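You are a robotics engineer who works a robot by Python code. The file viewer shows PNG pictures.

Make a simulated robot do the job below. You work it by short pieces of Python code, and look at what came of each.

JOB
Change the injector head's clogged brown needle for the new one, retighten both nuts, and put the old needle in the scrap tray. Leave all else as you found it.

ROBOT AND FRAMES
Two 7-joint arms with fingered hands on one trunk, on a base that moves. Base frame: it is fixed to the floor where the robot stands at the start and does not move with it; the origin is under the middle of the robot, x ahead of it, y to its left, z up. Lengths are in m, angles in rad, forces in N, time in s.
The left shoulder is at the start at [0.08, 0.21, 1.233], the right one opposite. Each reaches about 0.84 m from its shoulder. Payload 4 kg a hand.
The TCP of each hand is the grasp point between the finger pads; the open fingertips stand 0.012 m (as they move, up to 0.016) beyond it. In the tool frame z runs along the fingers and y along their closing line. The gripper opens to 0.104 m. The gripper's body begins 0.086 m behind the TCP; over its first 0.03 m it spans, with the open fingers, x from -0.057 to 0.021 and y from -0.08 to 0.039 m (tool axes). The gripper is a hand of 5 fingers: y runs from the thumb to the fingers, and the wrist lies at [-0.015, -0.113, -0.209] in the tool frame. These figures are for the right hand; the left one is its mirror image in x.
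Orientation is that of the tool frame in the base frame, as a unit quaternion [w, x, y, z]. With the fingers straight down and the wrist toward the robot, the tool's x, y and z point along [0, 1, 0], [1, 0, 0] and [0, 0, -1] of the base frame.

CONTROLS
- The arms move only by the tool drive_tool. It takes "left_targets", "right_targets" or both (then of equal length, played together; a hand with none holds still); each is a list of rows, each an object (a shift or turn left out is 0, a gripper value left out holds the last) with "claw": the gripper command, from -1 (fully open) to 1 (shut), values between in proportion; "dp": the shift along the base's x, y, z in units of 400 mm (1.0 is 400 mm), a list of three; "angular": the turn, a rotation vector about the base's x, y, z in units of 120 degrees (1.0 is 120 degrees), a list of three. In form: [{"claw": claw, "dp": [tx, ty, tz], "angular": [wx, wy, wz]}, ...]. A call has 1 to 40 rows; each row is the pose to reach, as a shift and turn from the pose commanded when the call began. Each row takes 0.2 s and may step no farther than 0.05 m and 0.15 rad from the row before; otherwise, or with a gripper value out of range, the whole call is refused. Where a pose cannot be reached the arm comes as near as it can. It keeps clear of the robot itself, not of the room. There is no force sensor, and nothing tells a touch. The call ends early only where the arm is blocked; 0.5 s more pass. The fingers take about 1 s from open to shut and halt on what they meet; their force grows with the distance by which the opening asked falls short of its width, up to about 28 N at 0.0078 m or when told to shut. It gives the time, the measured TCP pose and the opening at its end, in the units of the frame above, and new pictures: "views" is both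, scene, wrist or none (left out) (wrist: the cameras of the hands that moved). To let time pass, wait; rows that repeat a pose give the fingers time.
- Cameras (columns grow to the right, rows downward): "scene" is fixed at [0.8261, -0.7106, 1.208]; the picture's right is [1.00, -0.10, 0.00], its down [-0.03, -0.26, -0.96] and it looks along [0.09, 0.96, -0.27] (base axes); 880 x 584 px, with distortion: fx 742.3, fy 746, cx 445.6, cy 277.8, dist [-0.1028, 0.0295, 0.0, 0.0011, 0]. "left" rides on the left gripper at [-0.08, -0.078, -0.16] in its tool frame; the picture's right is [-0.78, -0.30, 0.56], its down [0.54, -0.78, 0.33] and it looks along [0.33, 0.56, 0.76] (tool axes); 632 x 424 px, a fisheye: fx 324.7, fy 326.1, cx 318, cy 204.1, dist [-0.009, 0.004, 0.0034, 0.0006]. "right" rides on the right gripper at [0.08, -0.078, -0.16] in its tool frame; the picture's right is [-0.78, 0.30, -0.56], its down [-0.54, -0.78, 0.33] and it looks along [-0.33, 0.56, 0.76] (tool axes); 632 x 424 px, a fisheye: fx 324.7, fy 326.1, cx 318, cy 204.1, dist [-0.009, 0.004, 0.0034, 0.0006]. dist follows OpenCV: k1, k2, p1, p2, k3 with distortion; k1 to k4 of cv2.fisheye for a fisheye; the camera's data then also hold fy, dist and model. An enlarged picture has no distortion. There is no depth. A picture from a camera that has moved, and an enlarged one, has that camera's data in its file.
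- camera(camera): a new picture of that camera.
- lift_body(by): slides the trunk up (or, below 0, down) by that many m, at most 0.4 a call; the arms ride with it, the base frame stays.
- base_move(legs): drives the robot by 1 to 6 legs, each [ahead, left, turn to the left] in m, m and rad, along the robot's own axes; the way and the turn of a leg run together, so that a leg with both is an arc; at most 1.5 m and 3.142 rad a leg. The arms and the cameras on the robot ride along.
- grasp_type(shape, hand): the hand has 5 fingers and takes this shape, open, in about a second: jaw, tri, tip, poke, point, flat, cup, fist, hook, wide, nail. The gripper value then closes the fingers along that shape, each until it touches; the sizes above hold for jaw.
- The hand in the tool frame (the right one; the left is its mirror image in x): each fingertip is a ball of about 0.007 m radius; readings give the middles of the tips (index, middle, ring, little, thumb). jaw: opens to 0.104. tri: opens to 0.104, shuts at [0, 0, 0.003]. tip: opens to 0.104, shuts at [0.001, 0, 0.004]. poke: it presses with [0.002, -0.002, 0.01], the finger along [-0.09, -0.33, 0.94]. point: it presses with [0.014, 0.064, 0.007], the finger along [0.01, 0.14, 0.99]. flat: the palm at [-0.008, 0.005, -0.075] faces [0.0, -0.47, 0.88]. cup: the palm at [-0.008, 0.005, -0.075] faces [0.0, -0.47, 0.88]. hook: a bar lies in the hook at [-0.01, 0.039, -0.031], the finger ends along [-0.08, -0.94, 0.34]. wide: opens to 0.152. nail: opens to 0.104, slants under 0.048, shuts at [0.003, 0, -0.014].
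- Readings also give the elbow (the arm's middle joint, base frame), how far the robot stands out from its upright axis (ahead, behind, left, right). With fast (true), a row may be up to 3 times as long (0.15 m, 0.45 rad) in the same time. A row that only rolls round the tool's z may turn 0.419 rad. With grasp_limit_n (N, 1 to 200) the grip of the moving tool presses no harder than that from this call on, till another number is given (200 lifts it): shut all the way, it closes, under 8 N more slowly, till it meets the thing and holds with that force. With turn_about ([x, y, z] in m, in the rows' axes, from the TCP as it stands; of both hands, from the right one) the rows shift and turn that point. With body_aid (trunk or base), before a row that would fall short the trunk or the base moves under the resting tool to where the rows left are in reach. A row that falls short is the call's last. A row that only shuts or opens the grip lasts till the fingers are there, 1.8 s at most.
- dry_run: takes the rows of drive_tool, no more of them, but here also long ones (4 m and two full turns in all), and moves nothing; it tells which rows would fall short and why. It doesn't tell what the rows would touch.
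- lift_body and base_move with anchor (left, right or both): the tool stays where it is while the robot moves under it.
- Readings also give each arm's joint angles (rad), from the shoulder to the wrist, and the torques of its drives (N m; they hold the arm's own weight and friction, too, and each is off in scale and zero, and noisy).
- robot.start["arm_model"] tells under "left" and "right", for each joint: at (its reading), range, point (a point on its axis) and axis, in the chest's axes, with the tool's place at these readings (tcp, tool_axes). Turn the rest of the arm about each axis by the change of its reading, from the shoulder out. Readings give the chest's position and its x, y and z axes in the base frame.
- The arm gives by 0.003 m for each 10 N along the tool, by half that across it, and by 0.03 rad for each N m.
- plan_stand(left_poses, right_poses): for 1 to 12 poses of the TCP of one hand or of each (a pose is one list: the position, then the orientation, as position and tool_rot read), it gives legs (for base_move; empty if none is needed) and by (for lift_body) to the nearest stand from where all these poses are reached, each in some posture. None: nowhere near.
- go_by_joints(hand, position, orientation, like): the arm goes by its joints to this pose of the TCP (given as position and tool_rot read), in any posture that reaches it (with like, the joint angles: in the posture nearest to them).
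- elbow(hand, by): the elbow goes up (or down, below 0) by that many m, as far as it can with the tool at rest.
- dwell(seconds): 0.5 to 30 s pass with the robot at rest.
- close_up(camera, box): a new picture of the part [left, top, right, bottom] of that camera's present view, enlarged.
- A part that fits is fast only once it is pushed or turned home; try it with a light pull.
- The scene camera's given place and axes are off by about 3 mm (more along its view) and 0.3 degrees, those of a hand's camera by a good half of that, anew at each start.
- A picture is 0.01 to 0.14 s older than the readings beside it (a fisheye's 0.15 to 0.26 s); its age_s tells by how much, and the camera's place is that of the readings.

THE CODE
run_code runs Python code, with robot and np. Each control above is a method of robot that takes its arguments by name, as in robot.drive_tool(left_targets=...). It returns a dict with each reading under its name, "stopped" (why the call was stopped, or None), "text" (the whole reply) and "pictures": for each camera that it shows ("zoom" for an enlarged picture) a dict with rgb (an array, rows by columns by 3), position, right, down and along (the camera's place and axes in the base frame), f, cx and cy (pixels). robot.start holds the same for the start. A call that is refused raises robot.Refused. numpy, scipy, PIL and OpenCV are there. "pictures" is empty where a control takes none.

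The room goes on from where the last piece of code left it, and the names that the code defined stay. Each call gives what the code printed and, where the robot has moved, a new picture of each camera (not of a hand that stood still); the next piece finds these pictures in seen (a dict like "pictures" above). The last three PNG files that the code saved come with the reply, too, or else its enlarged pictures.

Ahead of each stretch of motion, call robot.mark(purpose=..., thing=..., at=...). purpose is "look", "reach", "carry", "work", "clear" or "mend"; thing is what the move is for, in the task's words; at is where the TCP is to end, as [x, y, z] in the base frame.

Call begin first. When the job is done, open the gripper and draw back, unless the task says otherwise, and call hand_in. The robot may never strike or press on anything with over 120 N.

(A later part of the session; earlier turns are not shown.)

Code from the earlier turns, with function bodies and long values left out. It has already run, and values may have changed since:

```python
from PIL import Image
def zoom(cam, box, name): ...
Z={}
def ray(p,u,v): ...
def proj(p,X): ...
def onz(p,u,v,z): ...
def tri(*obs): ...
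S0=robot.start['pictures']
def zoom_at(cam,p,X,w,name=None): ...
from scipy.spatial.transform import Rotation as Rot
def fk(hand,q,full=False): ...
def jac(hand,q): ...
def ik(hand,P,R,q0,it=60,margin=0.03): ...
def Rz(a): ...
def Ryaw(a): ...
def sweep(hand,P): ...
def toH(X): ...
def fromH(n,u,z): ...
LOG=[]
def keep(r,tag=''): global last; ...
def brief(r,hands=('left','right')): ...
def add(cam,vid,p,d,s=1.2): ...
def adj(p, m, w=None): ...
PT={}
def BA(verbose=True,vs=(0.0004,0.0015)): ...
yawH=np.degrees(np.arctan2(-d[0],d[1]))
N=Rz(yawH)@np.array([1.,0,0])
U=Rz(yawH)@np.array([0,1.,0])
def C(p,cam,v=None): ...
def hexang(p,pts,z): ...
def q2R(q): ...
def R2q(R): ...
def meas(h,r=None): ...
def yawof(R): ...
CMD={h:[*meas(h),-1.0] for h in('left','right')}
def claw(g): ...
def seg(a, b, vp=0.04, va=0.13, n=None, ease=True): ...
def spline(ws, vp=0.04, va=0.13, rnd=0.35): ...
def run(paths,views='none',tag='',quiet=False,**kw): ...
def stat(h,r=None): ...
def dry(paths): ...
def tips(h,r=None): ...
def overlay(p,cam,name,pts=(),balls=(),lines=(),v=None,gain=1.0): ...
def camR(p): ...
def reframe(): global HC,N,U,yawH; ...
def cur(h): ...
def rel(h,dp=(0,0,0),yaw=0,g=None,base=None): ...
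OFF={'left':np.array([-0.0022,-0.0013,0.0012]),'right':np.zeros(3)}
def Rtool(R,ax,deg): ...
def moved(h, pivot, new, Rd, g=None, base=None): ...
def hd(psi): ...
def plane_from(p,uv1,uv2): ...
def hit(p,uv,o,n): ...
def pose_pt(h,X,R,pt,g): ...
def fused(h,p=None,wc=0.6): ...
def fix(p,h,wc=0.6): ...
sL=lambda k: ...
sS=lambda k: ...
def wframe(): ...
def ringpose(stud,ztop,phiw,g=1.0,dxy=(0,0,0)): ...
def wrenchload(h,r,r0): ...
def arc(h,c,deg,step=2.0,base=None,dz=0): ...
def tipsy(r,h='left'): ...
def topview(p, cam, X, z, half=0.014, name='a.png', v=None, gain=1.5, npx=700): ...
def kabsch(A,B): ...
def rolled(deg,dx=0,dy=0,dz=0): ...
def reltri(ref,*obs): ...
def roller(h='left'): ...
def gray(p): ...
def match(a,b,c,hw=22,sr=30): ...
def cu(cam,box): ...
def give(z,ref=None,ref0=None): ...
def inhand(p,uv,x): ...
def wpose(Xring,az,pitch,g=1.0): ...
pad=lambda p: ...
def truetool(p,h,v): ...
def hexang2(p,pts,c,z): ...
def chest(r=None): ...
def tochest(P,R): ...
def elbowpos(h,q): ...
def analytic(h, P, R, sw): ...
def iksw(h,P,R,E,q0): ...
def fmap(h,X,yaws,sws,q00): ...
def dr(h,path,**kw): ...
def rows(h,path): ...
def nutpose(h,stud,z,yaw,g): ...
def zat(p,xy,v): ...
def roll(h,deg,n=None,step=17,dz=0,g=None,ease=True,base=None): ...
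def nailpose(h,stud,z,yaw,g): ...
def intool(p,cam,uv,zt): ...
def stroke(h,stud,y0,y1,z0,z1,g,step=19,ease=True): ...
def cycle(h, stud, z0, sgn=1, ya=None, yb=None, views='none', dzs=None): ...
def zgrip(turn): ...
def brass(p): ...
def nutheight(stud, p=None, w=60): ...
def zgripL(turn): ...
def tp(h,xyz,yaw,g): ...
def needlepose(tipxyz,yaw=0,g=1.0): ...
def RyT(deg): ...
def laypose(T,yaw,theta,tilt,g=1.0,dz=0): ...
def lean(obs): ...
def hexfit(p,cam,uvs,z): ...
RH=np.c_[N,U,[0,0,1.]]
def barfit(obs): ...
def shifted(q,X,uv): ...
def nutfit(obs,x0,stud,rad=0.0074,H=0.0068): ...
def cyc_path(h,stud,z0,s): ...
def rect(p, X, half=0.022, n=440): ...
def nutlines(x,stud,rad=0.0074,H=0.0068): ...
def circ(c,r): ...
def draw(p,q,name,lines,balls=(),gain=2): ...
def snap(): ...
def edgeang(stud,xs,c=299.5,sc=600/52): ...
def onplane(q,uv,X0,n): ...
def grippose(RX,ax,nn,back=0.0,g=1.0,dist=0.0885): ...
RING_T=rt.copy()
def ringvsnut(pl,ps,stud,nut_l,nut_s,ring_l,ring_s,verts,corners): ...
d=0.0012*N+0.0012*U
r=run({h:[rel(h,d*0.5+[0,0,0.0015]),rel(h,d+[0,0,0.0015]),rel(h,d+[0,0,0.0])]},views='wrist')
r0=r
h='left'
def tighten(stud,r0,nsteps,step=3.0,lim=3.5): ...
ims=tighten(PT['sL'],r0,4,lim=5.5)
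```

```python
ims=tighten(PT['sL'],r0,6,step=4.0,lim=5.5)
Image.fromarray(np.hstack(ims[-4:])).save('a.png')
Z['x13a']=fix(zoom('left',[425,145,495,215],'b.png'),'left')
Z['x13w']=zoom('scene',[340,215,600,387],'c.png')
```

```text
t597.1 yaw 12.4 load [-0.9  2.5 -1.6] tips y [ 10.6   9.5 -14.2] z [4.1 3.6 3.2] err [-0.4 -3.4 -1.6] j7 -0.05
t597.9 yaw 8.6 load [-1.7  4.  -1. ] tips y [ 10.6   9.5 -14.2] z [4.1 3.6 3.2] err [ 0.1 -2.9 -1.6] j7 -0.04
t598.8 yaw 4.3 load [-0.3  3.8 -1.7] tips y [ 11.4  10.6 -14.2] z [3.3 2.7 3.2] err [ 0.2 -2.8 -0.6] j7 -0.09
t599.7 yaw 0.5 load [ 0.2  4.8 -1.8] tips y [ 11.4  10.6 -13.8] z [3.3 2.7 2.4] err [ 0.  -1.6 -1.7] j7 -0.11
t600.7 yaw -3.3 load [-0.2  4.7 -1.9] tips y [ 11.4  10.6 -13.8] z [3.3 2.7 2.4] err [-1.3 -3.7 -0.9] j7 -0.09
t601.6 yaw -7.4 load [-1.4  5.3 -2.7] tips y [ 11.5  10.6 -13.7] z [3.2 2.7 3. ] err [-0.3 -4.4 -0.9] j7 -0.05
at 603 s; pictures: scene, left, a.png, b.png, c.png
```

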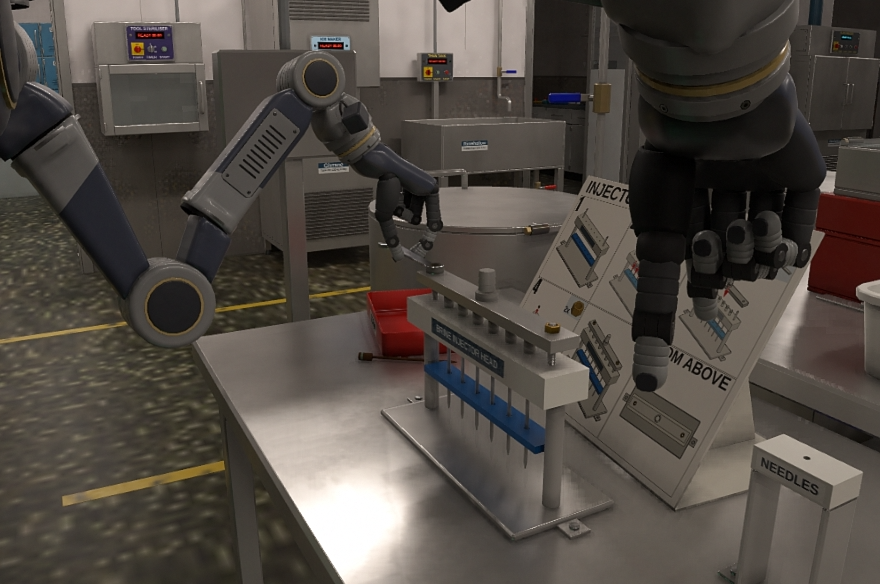

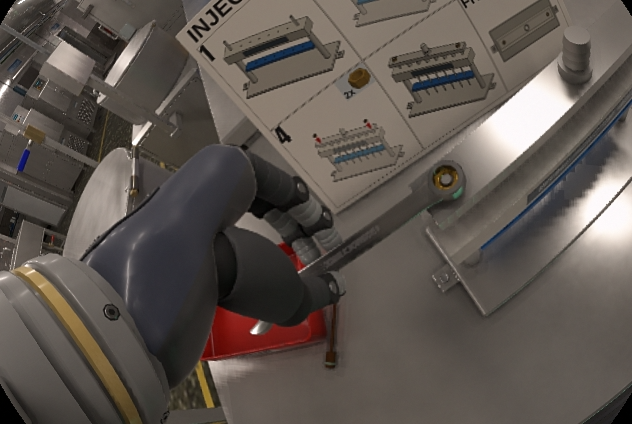

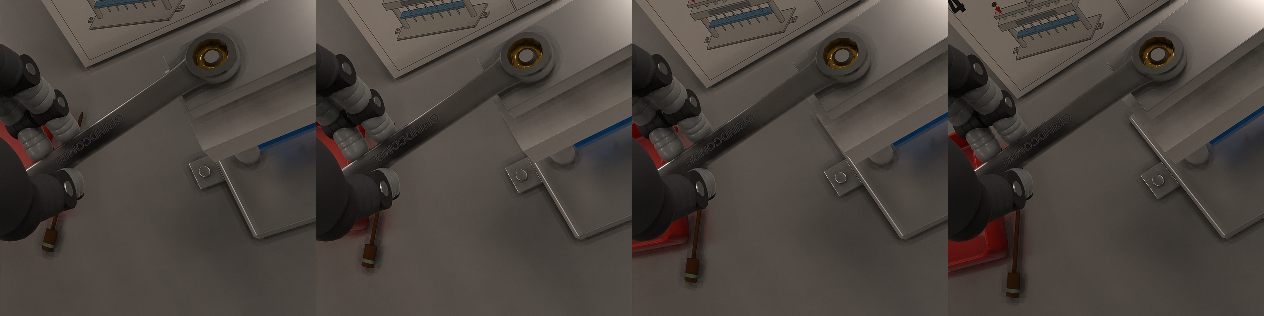

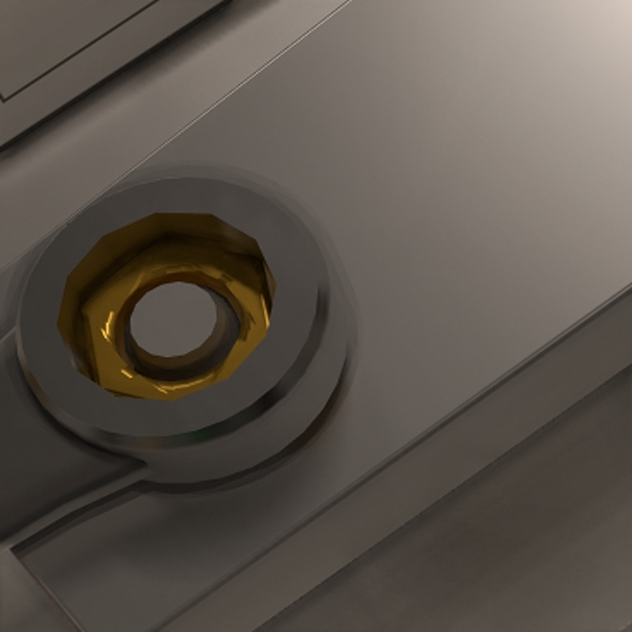

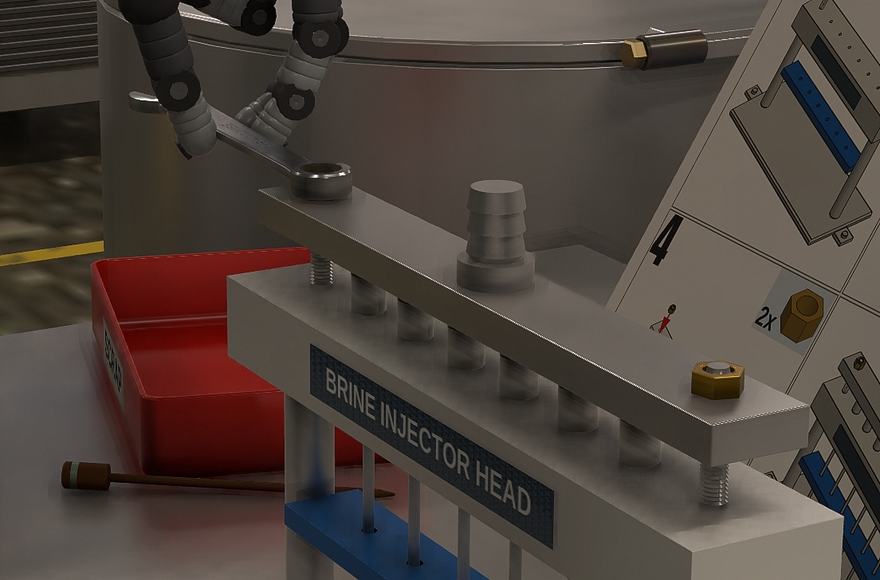

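```python
AM=robot.start['arm_model']['left']
def fkall(q,AM=AM):
    R=np.eye(3); t=np.zeros(3); out=[]
    for j in range(7):
        p=R@np.array(AM['point'][j])+t; a=R@np.array(AM['axis'][j]); Rj=Rot.from_rotvec(a*(q[j]-AM['at'][j])).as_matrix()
        R=Rj@R; t=Rj@(t-p)+p; out.append((p,a,R.copy()))
    return out
def regress(q,j):
    Fk=fkall(q); g=np.array([0,0,9.81]); pj,aj,_=Fk[j]; row=[]
    for i in range(j,7):
        p,a,R=Fk[i]
        if i>j: row.append(aj@np.cross(p-pj,g))
        row+=[aj@np.cross(R[:,k]*0.1,g) for k in range(3)]
    return row
D=[]; prev=None; sg=np.zeros(7)
for tag,rr in LOG:
    if 'left_joint angles' not in rr: continue
    q=np.array(rr['left_joint angles'])
    if prev is not None:
        dq=q-prev; sg=np.where(np.abs(dq)>0.012,np.sign(dq),sg)
        if np.abs(dq).max()>0.012: D.append((rr['time'],q,np.array(rr['left_joint torques']),sg.copy()))
    prev=q
tr=[d for d in D if d[0]<583]; print(len(tr))
CO=[]
for j in range(7):
    A=np.array([regress(d[1],j)+[1,d[3][j]] for d in tr]); y=np.array([d[2][j] for d in tr]); w=np.ones(len(y))
    for it in range(4):
        c=np.linalg.solve((A.T*w)@A+1e-3*np.eye(A.shape[1]),(A.T*w)@y); e=y-A@c; s=1.48*np.median(np.abs(e)); w=1/(1+(e/(2.5*s))**2)
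    CO.append((c,s)); print(j,'sd %.3f'%s,'friction %.2f'%c[-1])
def trueload(q,tau,sg):
    J,P,R=jac('left',q); dt=np.array([tau[j]-np.array(regress(q,j)+[1,sg[j]])@CO[j][0] for j in range(7)]); W=1/np.array([c[1] for c in CO])
    return R.T@np.linalg.lstsq(J[:3].T*W[:,None],dt*W,rcond=None)[0]
for d in D:
    if d[0]>570 or 69<d[0]<100: print(d[0],np.round(trueload(*d[1:]),1))
```

```text
110
0 sd 0.324 friction 0.05
1 sd 0.431 friction -0.08
2 sd 0.127 friction -0.03
3 sd 0.190 friction -0.05
4 sd 0.186 friction -0.00
5 sd 0.115 friction -0.00
6 sd 0.029 friction -0.00
Traceback (most recent call last):
  File "code208", line 34, in <module>
    if d[0]>570 or 69<d[0]<100: print(d[0],np.round(trueload(*d[1:]),1))
                                                    ~~~~~~~~^^^^^^^^
  File "code208", line 31, in trueload
    J,P,R=jac('left',q); dt=np.array([tau[j]-np.array(regress(q,j)+[1,sg[j]])@CO[j][0] for j in range(7)]); W=1/np.array([c[1] for c in CO])
          ~~~^^^^^^^^^^
  File "code7", line 17, in jac
    P,RT,pts,axs=fk(hand,q,True)
                 ~~^^^^^^^^^^^^^
  File "code7", line 7, in fk
    m=AM[hand]; R=np.eye(3); t=np.zeros(3); pts=[]; axs=[]
      ~~^^^^^^
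KeyError: 'left'
at 603 s; pictures: none, as the robot has not moved
```

```python
AM=robot.start['arm_model']
for d in D:
    if d[0]>570 or 69<d[0]<100: print(d[0],np.round(trueload(*d[1:]),1))
```

```text
69.9 [ 0.5  0.3 -0.7]
71.0 [0.  0.5 0.4]
71.8 [-0.4 -0.1 -0.2]
72.6 [ 0.1 -0.3 -0.8]
73.2 [ 0.3  0.3 -0.6]
73.9 [-0.7  0.4 -0.3]
74.7 [-0.6  0.4 -0.4]
75.3 [0.5 0.7 0.5]
77.4 [ 1.2  0.  -0.3]
79.1 [0.  0.6 0.7]
81.2 [-0.1 -0.7 -0.5]
83.8 [-0.2 -1.4 -1. ]
85.1 [-1.   0.1 -0.1]
86.9 [-0.1 -0.1 -0.5]
89.8 [ 0.1  0.6 -0.2]
91.2 [0.4 0.6 0.4]
92.4 [0.8 0.4 0. ]
93.6 [1.4 0.1 0. ]
94.2 [ 1.5  0.5 -0.3]
94.8 [0.9 0.6 0.1]
95.5 [ 0.8  0.8 -0.3]
96.2 [ 1.7  0.4 -0.4]
96.8 [ 0.3  0.6 -0.1]
98.7 [-0.1  0.8 -0. ]
571.0 [ 0.1 -0.2 -0.7]
574.5 [-0.4  0.2 -0. ]
578.4 [ 0.5  0.2 -0.3]
583.9 [-0.6  0.5  0.3]
584.8 [-0.5  1.4 -0.2]
585.8 [-0.2  1.9  0.8]
586.8 [0.4 3.4 1.1]
590.6 [0.1 2.1 1.1]
591.4 [0.4 3.1 1.2]
592.3 [0.5 2.5 0.3]
593.2 [0.4 3.6 1. ]
597.1 [0.2 2.9 0.3]
597.9 [-0.1  4.5  1. ]
598.8 [1.2 4.2 0.8]
599.7 [1.9 5.3 1. ]
600.7 [1.6 5.  0.5]
601.6 [0.5 5.9 1. ]
at 603 s; pictures: none, as the robot has not moved
```

```python
h='left'
def load(r=None):
    r=r or last; return np.round(trueload(np.array(r['left_joint angles']),np.array(r['left_joint torques']),np.zeros(7)),1)
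robot.mark(purpose='clear',thing='left clamp nut (lift the wrench off)',at=[float(v) for v in CMD[h][0]+OFF[h]+[0,0,0.02]])
r=run({h:arc(h,PT['sL'],6,step=2)},views='wrist'); print(load(),tipsy(r,h))
Z['x14a']=fix(zoom('left',[425,145,495,215],'a.png'),'left')
Z['x14s']=zoom_at('scene',S0['scene'],PT['sL']+[0,0,0.004],90,'b.png')
```

```text
t603.7 left H [-0.0023  0.2016  0.9898] yawH -1.6 err mm [-5.2 -2.   2.9] deg [-0.01  0.13 -0.18] gap 0.0088
[ 0.1 -0.1 -0.3] [[-8.9, 12.1, 3.9], [8.7, 11.9, 3.6], [1.1, -11.7, 2.9]]
at 604 s; pictures: scene, left, a.png, b.png
```

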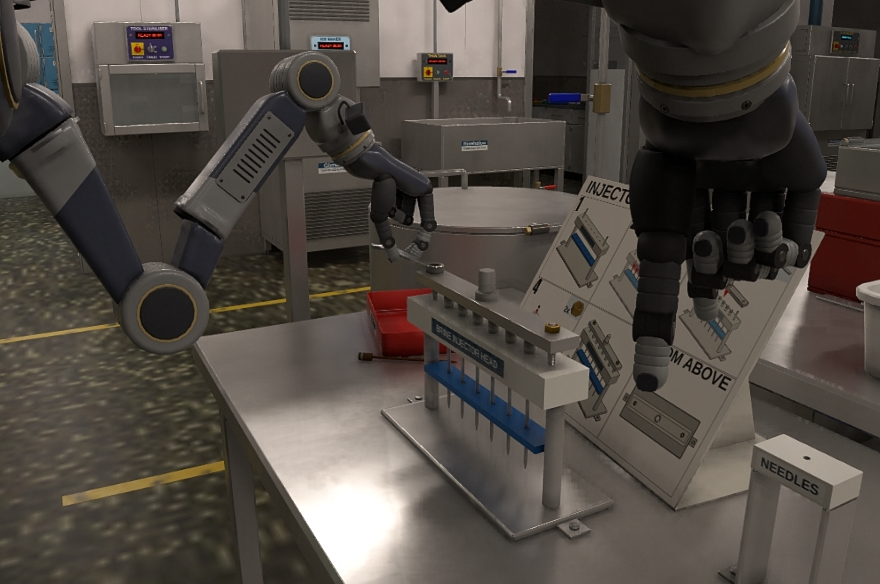

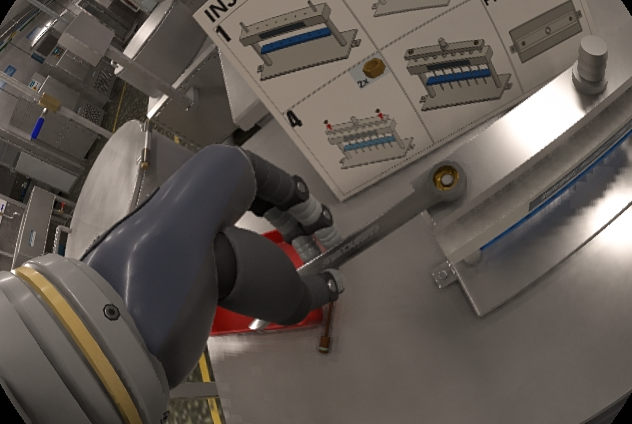

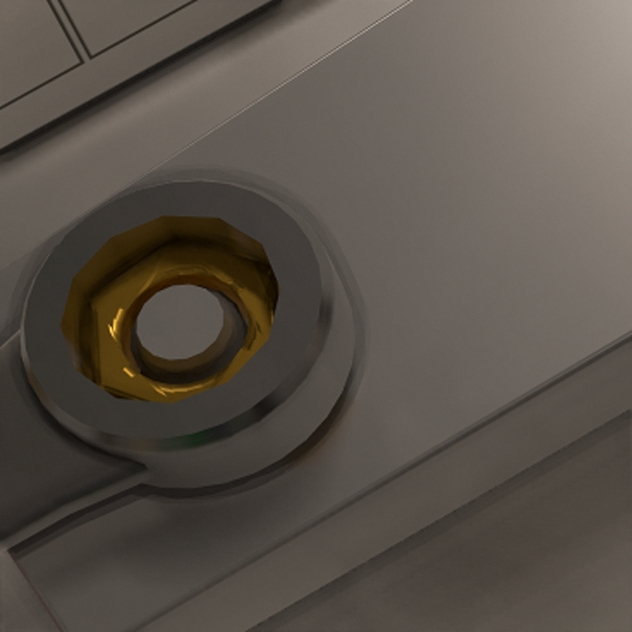

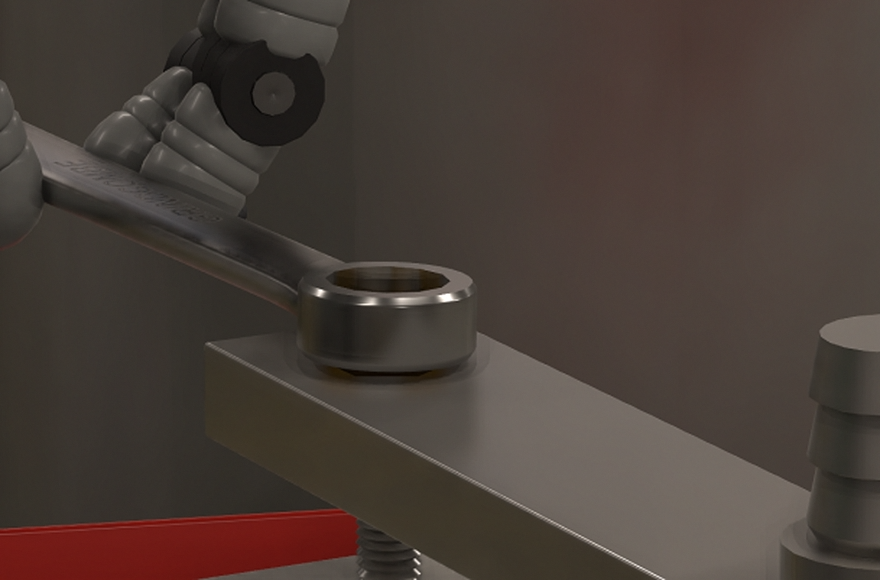

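```python
h='left'; f=roller()
pth=[f(-1.2,dz=0.0005),f(-2.5,dz=0.0012),f(-3.8,dz=0.002),f(-4.6,dz=0.0035)]
print([round((p[0]+OFF[h]+p[1]@RING_T)[2],4) for p in [cur(h)]+pth])
r=run({h:pth},views='wrist'); print(load(),tipsy(r,h))
Z['x15a']=fix(zoom('left',[425,145,495,215],'a.png'),'left')
Z['x15s']=zoom_at('scene',S0['scene'],PT['sL']+[0,0,0.004],90,'b.png')
```

```text
[np.float64(0.9893), np.float64(0.9916), np.float64(0.9943), np.float64(0.997), np.float64(0.9997)]
t607.6 left H [-0.0002  0.2016  0.9911] yawH -1.4 err mm [-3.2 -1.4  0.8] deg [0.13 0.19 0.  ] gap 0.0096
[ 0.3  0.4 -0.2] [[-8.9, 12.1, 3.9], [8.3, 10.1, 3.4], [1.1, -13.4, 3.0]]
at 608 s; pictures: scene, left, a.png, b.png
```

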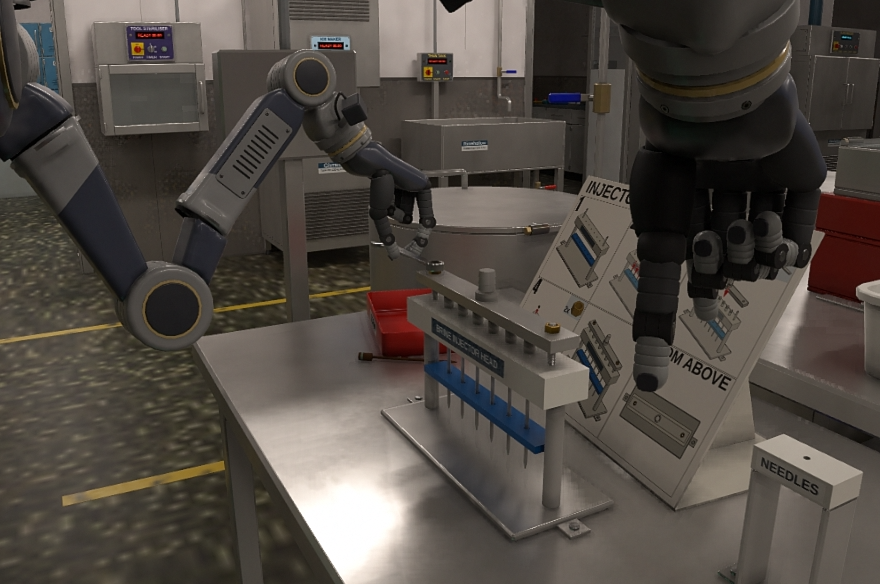

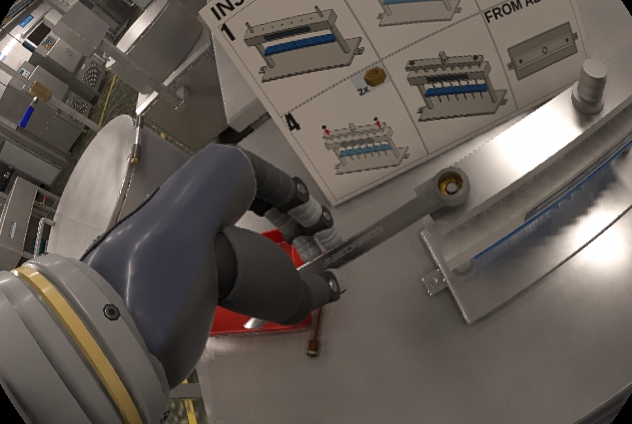

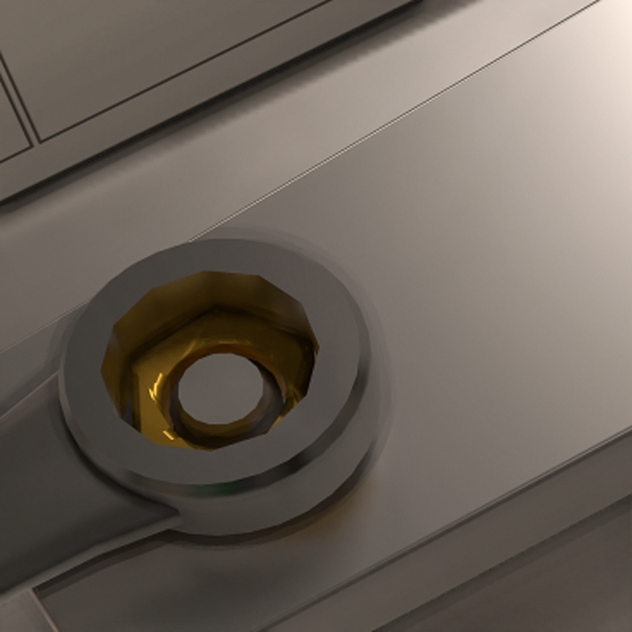

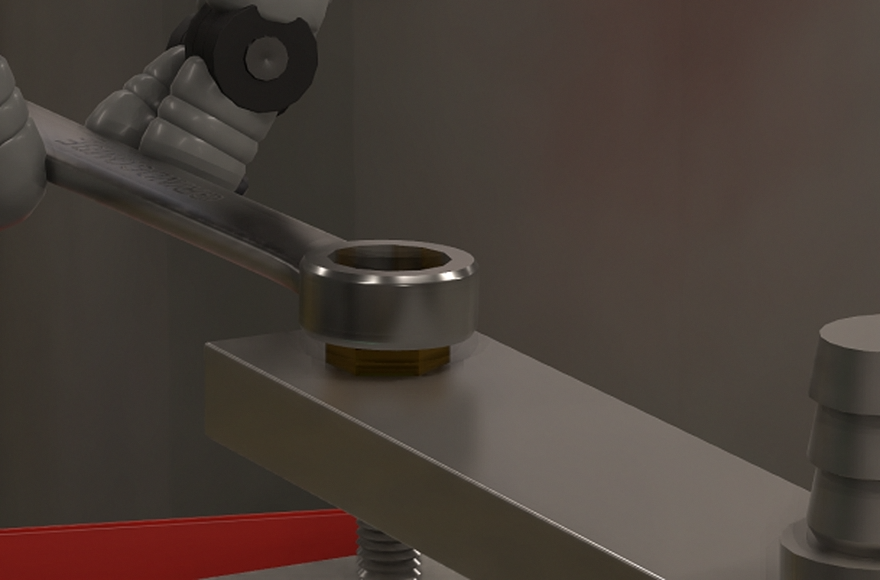

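```python
pth=[f(-5.2,dz=0.005),f(-5.8,dz=0.0065),f(-6.2,dz=0.008),f(-6.2,dz=0.009)]
r=run({h:pth},views='wrist'); print(load(),tipsy(r,h))
Z['x16a']=fix(zoom('left',[425,145,495,215],'a.png'),'left')
Z['x16s']=zoom_at('scene',S0['scene'],PT['sL']+[0,0,0.004],90,'b.png')
```

```text
t611.1 left H [0.0005 0.2016 0.9975] yawH -1.5 err mm [-2.5 -1.2  1.7] deg [ 0.02  0.05 -0.06] gap 0.008
[-0.  -0.4 -1. ] [[-8.3, 12.3, 3.5], [8.3, 10.1, 3.4], [-0.3, -13.1, 2.6]]
at 612 s; pictures: scene, left, a.png, b.png
```

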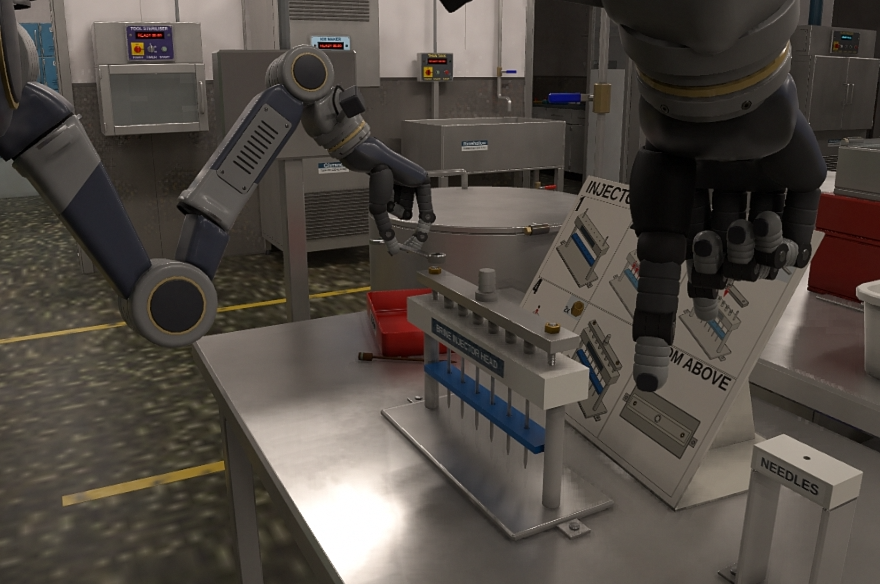

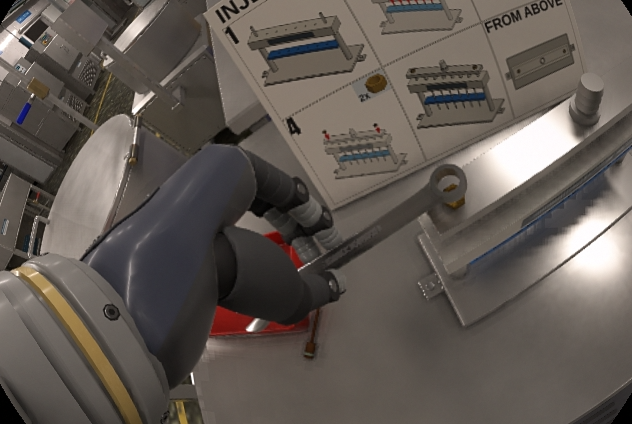

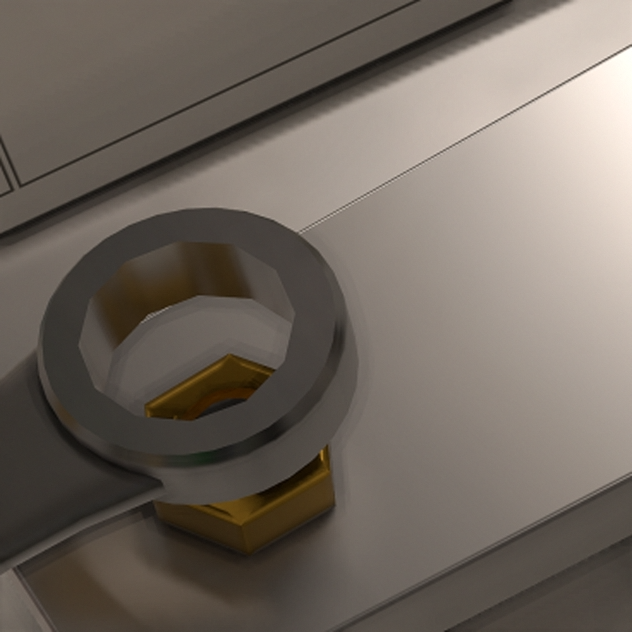

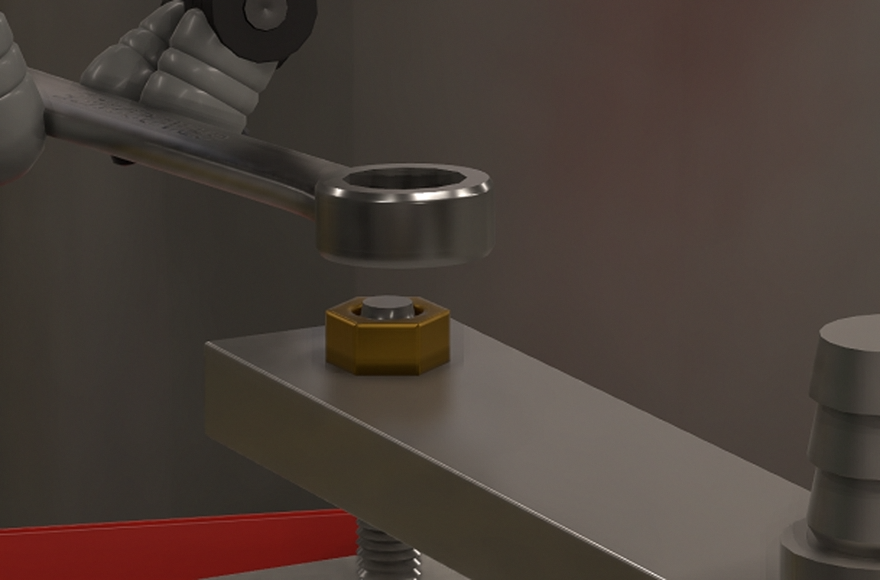

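```python
import inspect
h='left'
Z['y1a']=zoom('left',[425,145,495,215],'a.png')
Z['y1s']=zoom_at('scene',S0['scene'],PT['sL']+[0,0,.004],60,'b.png')
p=robot.camera(camera='left')['pictures']['left']; Z['y1']=p; Image.fromarray(p['rgb']).save('c.png')
```

```text
at 615 s; pictures: a.png, b.png, c.png
```

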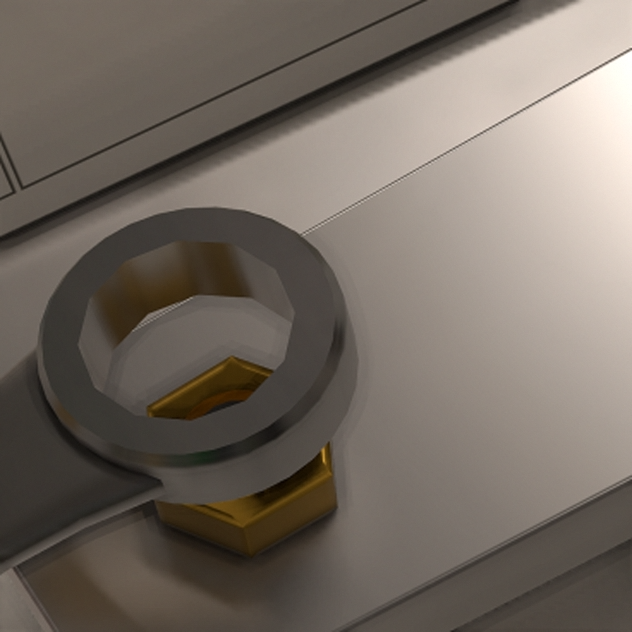

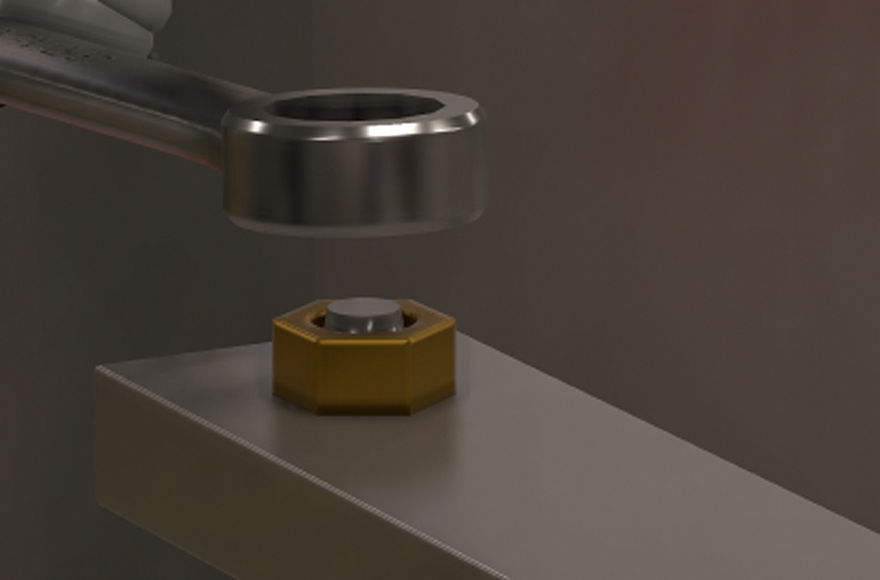

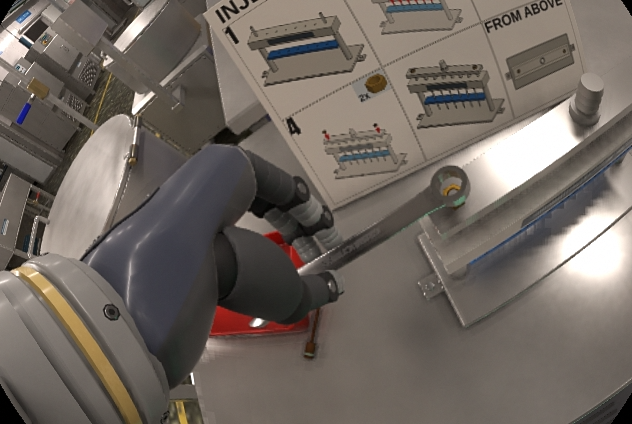

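```python
NTp=PT['sL']-[0,0,.0012]
ql=shifted(C(Z['y1a'],'left'),NTp,(240,441)); qs=shifted(C(Z['y1s'],'scene'),NTp,(364,320))
X,e=tri((ql,187,330),(qs,354,108)); print(X,e,RH.T@(X-PT['sL'])*1000)
P,R=fused('left'); print('ring in tool',R.T@(X-P),'cmd',CMD['left'][1].T@(X-CMD['left'][0]-OFF['left']))
pf=fix(Z['y1a'],'left'); print(intool(pf,'left',(187,330),0.0005),intool(pf,'left',(187,330),0.002))
print(wframe())
print(PT['sR'],PT['sL'])
for ph in (60,74.5,90,104.5):
    print(ph,dr('left',[ringpose(PT['sR'],1.003,ph)]), toH(ringpose(PT['sR'],1.003,ph)[0]))
```

```text
[0.9006 0.1235 1.0052] [0.0008, 0.0008] [ 0.8517  1.5861 16.5557]
ring in tool [-0.0853  0.0024  0.0028] cmd [-0.0854  0.0024  0.0027]
[-0.0862  0.0019  0.0005] [-0.0863  0.0027  0.002 ]
[[-0.9997 -0.0126  0.019 ]
 [ 0.0126 -0.9999 -0.0002]
 [ 0.019   0.      0.9998]]
[ 0.9887 -0.0909  0.9879] [0.9004 0.1217 0.9887]
60 every row is in reach [-0.0722 -0.0714  1.0006]
74.5 every row is in reach [-0.0807 -0.0915  1.0006]
90 every row is in reach [-0.084  -0.1147  1.0006]
104.5 left hand would fall short: row 1 (row 1: joint 6 at its end (1 is at the shoulder); short by 0.005 m and 0.035 rad; another posture of the arm reaches the last pose; with body_aid the robot looks for a place from which the rows are in reach) [-0.0813 -0.1364  1.0006]
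at 617 s; pictures: scene
```

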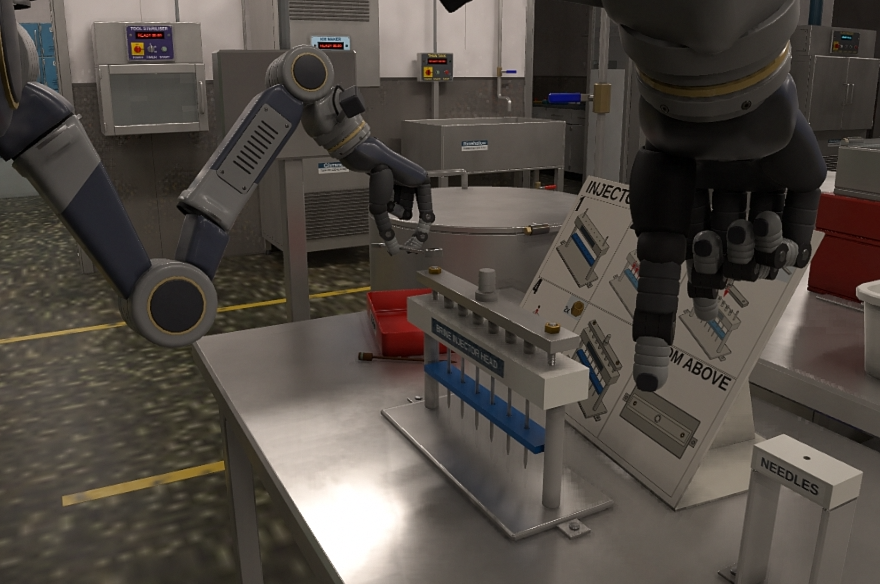

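```python
RING_T=np.array([-0.0860,0.0023,0.0027]); WX=np.array([-0.9985,0.031,0.045]); WX/=np.linalg.norm(WX)
for tag,r in LOG[-26:]:
    if 'left_position' in r:
        P,R=meas('left',r); print('%.1f'%r['time'],toH(P),'yaw %.1f'%(yawof(R)-yawH),load(r),r['left_finger_gap'])
am=robot.start['arm_model']['left']
print(am)
print(last['chest position'],last['left_joint angles'])
for ph in (95,100,104.5):
    path=spline([cur('left'),ringpose(fromH(-0.01,0.09,1),1.03,15),ringpose(fromH(-0.03,0,1),1.035,55),ringpose(fromH(-0.003,-0.11,1),1.02,ph-3),ringpose(PT['sR'],1.003,ph)],vp=0.025,va=0.1)
    print(ph,len(path),dr('left',path))
```

```text
546.9 [0.0685 0.311  0.9713] yaw -70.0 [0.  0.4 0.7] 0.0587
551.6 [0.0726 0.3537 0.8653] yaw -45.6 [-0.  -0.3 -0.3] 0.0342
556.3 [0.0698 0.3429 0.8319] yaw -45.6 [ 0.3 -0.2 -0.1] 0.0236
560.7 [0.0699 0.3432 0.8322] yaw -45.6 [0.  0.3 0.4] 0.0095
562.1 [0.0709 0.3458 0.8536] yaw -45.6 [-0.4 -0.1 -0.3] 0.0085
571.0 [-0.058   0.1802  1.0032] yaw 40.6 [-0.  -0.3 -0.7] 0.009
574.5 [-0.0599  0.1773  0.9951] yaw 40.6 [-0.6  0.2  0.1] 0.009
578.4 [-0.059   0.1795  0.9886] yaw 40.6 [ 0.4  0.2 -0.2] 0.0072
581.9 [-0.0583  0.1801  0.9888] yaw 40.6 [-0.2  0.6  0.5] 0.0095
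583.9 [-0.0552  0.1832  0.9878] yaw 37.6 [-0.6  0.6  0.3] 0.0099
584.8 [-0.0523  0.1853  0.9883] yaw 34.7 [-0.6  1.4 -0.1] 0.0096
585.8 [-0.0482  0.1878  0.9871] yaw 31.6 [-0.3  1.9  0.9] 0.0096
586.8 [-0.0439  0.1894  0.9889] yaw 28.7 [0.3 3.5 1.2] 0.0095
590.6 [-0.0405  0.1917  0.9896] yaw 25.9 [0.  2.2 1.2] 0.0077
591.4 [-0.0365  0.1943  0.9881] yaw 22.6 [0.3 3.2 1.3] 0.0076
592.3 [-0.0324  0.1944  0.9892] yaw 19.4 [0.4 2.5 0.4] 0.0076
593.2 [-0.0277  0.1977  0.9883] yaw 16.5 [0.4 3.5 0.9] 0.0083
597.1 [-0.0235  0.1979  0.9897] yaw 12.4 [0.2 2.8 0.1] 0.0084
597.9 [-0.0173  0.1999  0.9897] yaw 8.6 [-0.1  4.4  0.8] 0.0084
598.8 [-0.0112  0.201   0.9887] yaw 4.3 [1.1 4.1 0.6] 0.0099
599.7 [-0.004   0.2014  0.9898] yaw 0.5 [1.8 5.2 0.9] 0.01
600.7 [-0.0001  0.2003  0.989 ] yaw -3.3 [1.6 4.9 0.4] 0.01
601.6 [0.0052 0.2012 0.989 ] yaw -7.4 [0.5 5.8 0.9] 0.0097
603.7 [-0.0023  0.2016  0.9898] yaw -1.6 [ 0.1 -0.1 -0.3] 0.0088
607.6 [-0.0002  0.2016  0.9911] yaw -1.4 [ 0.3  0.4 -0.2] 0.0096
611.1 [0.0005 0.2016 0.9975] yaw -1.5 [-0.  -0.4 -1. ] 0.008
{'at': [0.10943, 0.70756, 0.01274, 1.93784, 0.07278, -2.00032, -0.06964], 'range': [[-1.8675, 1.8675], [-1.15192, 2.16421], [-2.56563, 2.56563], [0.03491, 2.56563], [-2.86234, 2.86234], [-2.00713, 2.00713], [-3.00197, 3.00197]], 'point': [[0.0763, 0.2101, 0.0703], [0.0765, 0.2101, 0.0003], [0.1348, 0.2165, -0.0679], [0.2559, 0.2295, -0.2402], [0.2835, 0.2336, -0.1462], [0.3793, 0.2466, 0.0335], [0.4217, 0.2466, -0.0222]], 'axis': [[-0.0028, 0.0001, 1.0], [0.1092, -0.994, 0.0004], [-0.6482, -0.0709, 0.7581], [0.1188, -0.9929, 0.0087], [-0.4695, -0.0639, -0.8806], [0.0548, -0.9976, 0.0432], [-0.6058, 0.0012, 0.7956]], 'slides': [False, False, False, False, False, False, False], 'tcp': [0.4938, 0.2314, -0.1752], 'tool_axes': [[0.0007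, 1.0, -0.001], [1.0, -0.0007, 0.005], [0.005, -0.001, -1.0]]}
[0.4528, -0.1868, 1.2267] [-0.086, 0.611, 0.265, 1.815, 0.066, -1.785, -0.112]
95 19 every row is in reach
100 20 every row is in reach
104.5 21 every row is in reach
at 619 s; pictures: scene
```

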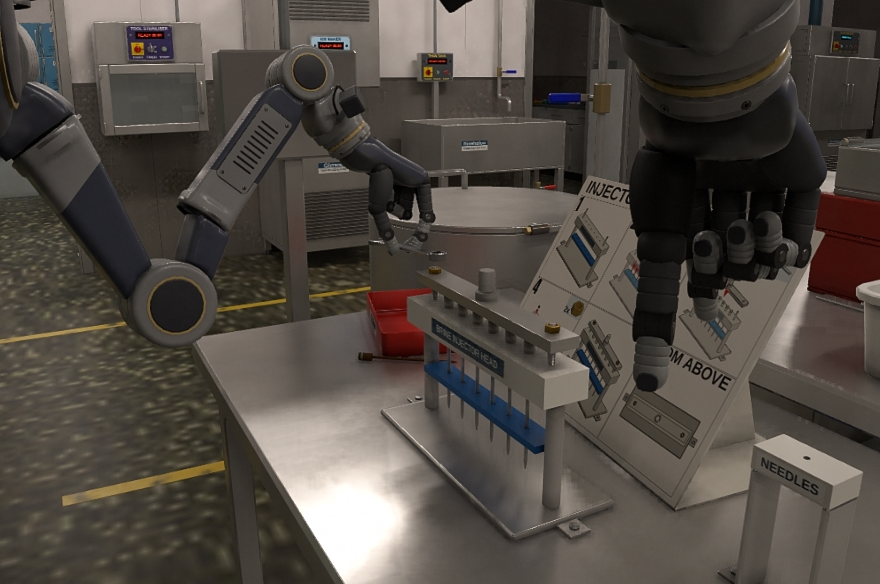

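```python
h='left'
fin=ringpose(PT['sR'],1.002,104.5)
path=spline([cur('left'),ringpose(fromH(-0.01,0.09,1),1.03,15),ringpose(fromH(-0.03,0,1),1.035,55),ringpose(fromH(-0.003,-0.11,1),1.022,101),fin],vp=0.022,va=0.085)
low=ringpose(PT['sR'],0.989,104.5)
t=dr(h,path+[low]+arc(h,PT['sR'],-50,step=8,base=low)); print(len(path),t)
if t.startswith('every row'):
    robot.mark(purpose='carry',thing='wrench to the right nut',at=[float(x) for x in fin[0]])
    r=run({h:path})
    print(r['left_joint angles'],r['left_fingertips'],r['chest position'])
    Z['y2a']=zoom('left',[425,145,495,215],'a.png')
    Z['y2s']=zoom_at('scene',S0['scene'],PT['sR']+[0,0,.004],60,'b.png')
```

```text
24 every row is in reach
t627.5 left H [-0.0864 -0.1344  1.001 ] yawH 102.6 err mm [-5.9 -0.4  1.4] deg [ 0.27  0.11 -0.1 ] gap 0.0102
[-1.026, 1.587, 1.892, 0.297, -2.299, -2.004, 2.494] [[-0.0081, 0.013, 0.003], [0.0083, 0.0101, 0.0034], [0.025, -0.0039, -0.0668], [0.0366, -0.0055, -0.0706], [-0.0003, -0.0131, 0.0026]] [0.4533, -0.1874, 1.2264]
at 628 s; pictures: scene, left, a.png, b.png
```

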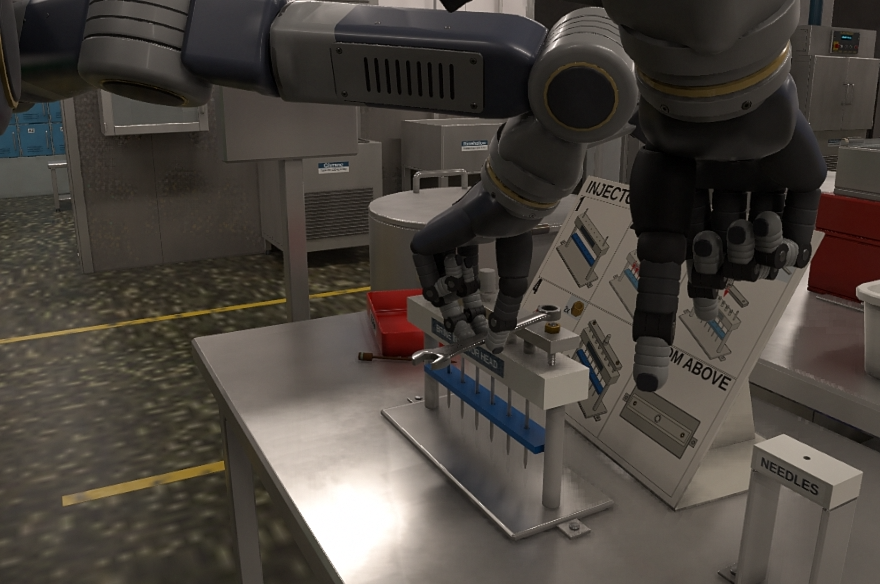

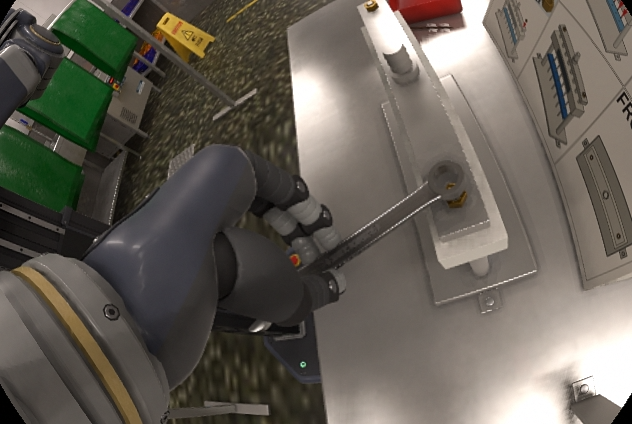

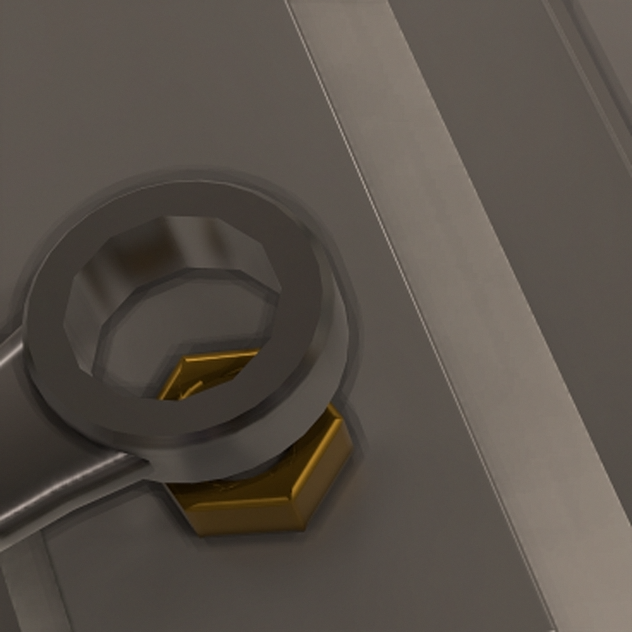

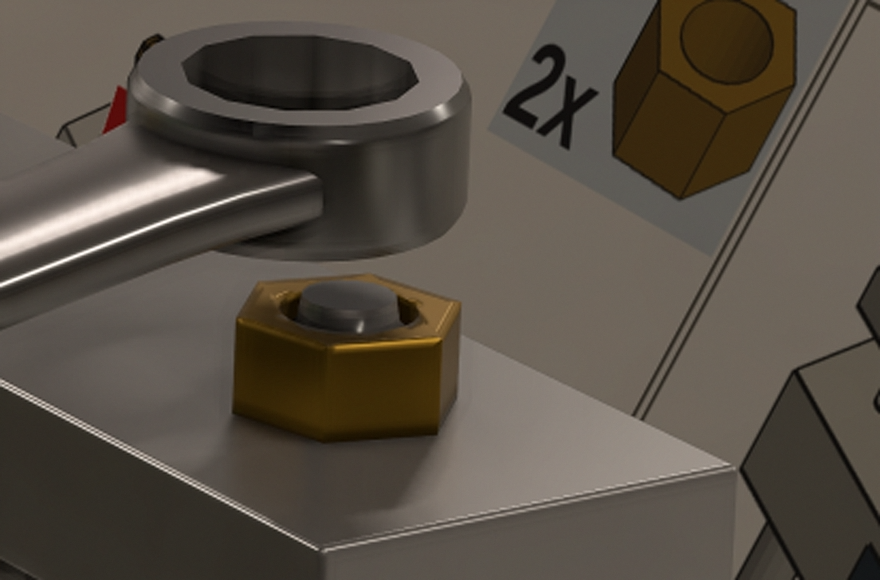

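```python
X,tw=ringvsnut(Z['y2a'],Z['y2s'],PT['sR'],(239,428),(349.5,311.5),(175,308),(300,73),[(165,216),(219,220),(262,245),(281,287),(274,336),(240,376),(188,399),(135,399),(88,374),(64,329),(73,277),(111,238)],[(186,357),(341,420),(292,499),(190,503)])
P,R=meas(h); print('ring in tool (meas)',R.T@(X-P), load())
tgt=np.array([*PT['sR'][:2],0.9968])
p1=moved(h,X,tgt,Rz(-tw)); p2=moved(h,X,tgt-[0,0,.008],Rz(-tw))
print(dr(h,[p1,p2]+arc(h,PT['sR'],-50,step=8,base=p2)))
```

```text
ring top - stud (n,u) mm [-1.   4.2] z 1.0013 [0.0003, 0.0003] ring -11.1 nut -16.9 twist 5.8 r 7.5
ring in tool (meas) [-0.0883  0.0042  0.0038] [ 0.4  0.9 -0. ]
left hand would fall short: row 4, 5, 6, 7, 8, 9 (row 4: the arm would meet the robot's body; short by 0.008 m and 0.087 rad; another posture of the arm reaches the last pose; with body_aid the robot looks for a place from which the rows are in reach)
at 630 s; pictures: scene
```

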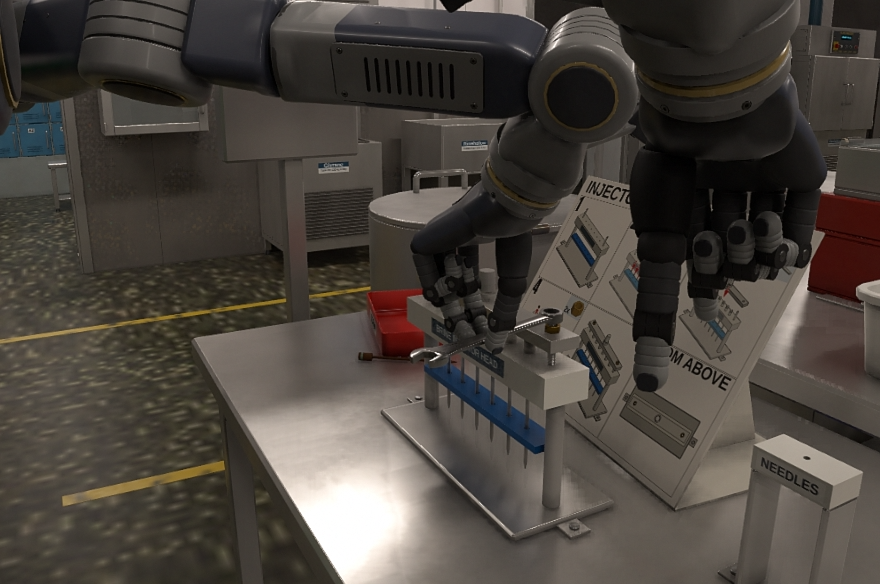

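```python
Z['y3a']=zoom('left',[425,145,495,215],'a.png')
Z['y3s']=zoom_at('scene',S0['scene'],PT['sR']+[0,0,.004],60,'b.png')
r=robot.camera(camera='left'); print(r['text'])
print(toH(np.array(last['left_elbow'])))
```

```text
taken
[-0.3164 -0.0594  1.2399]
at 633 s; pictures: a.png, b.png
```

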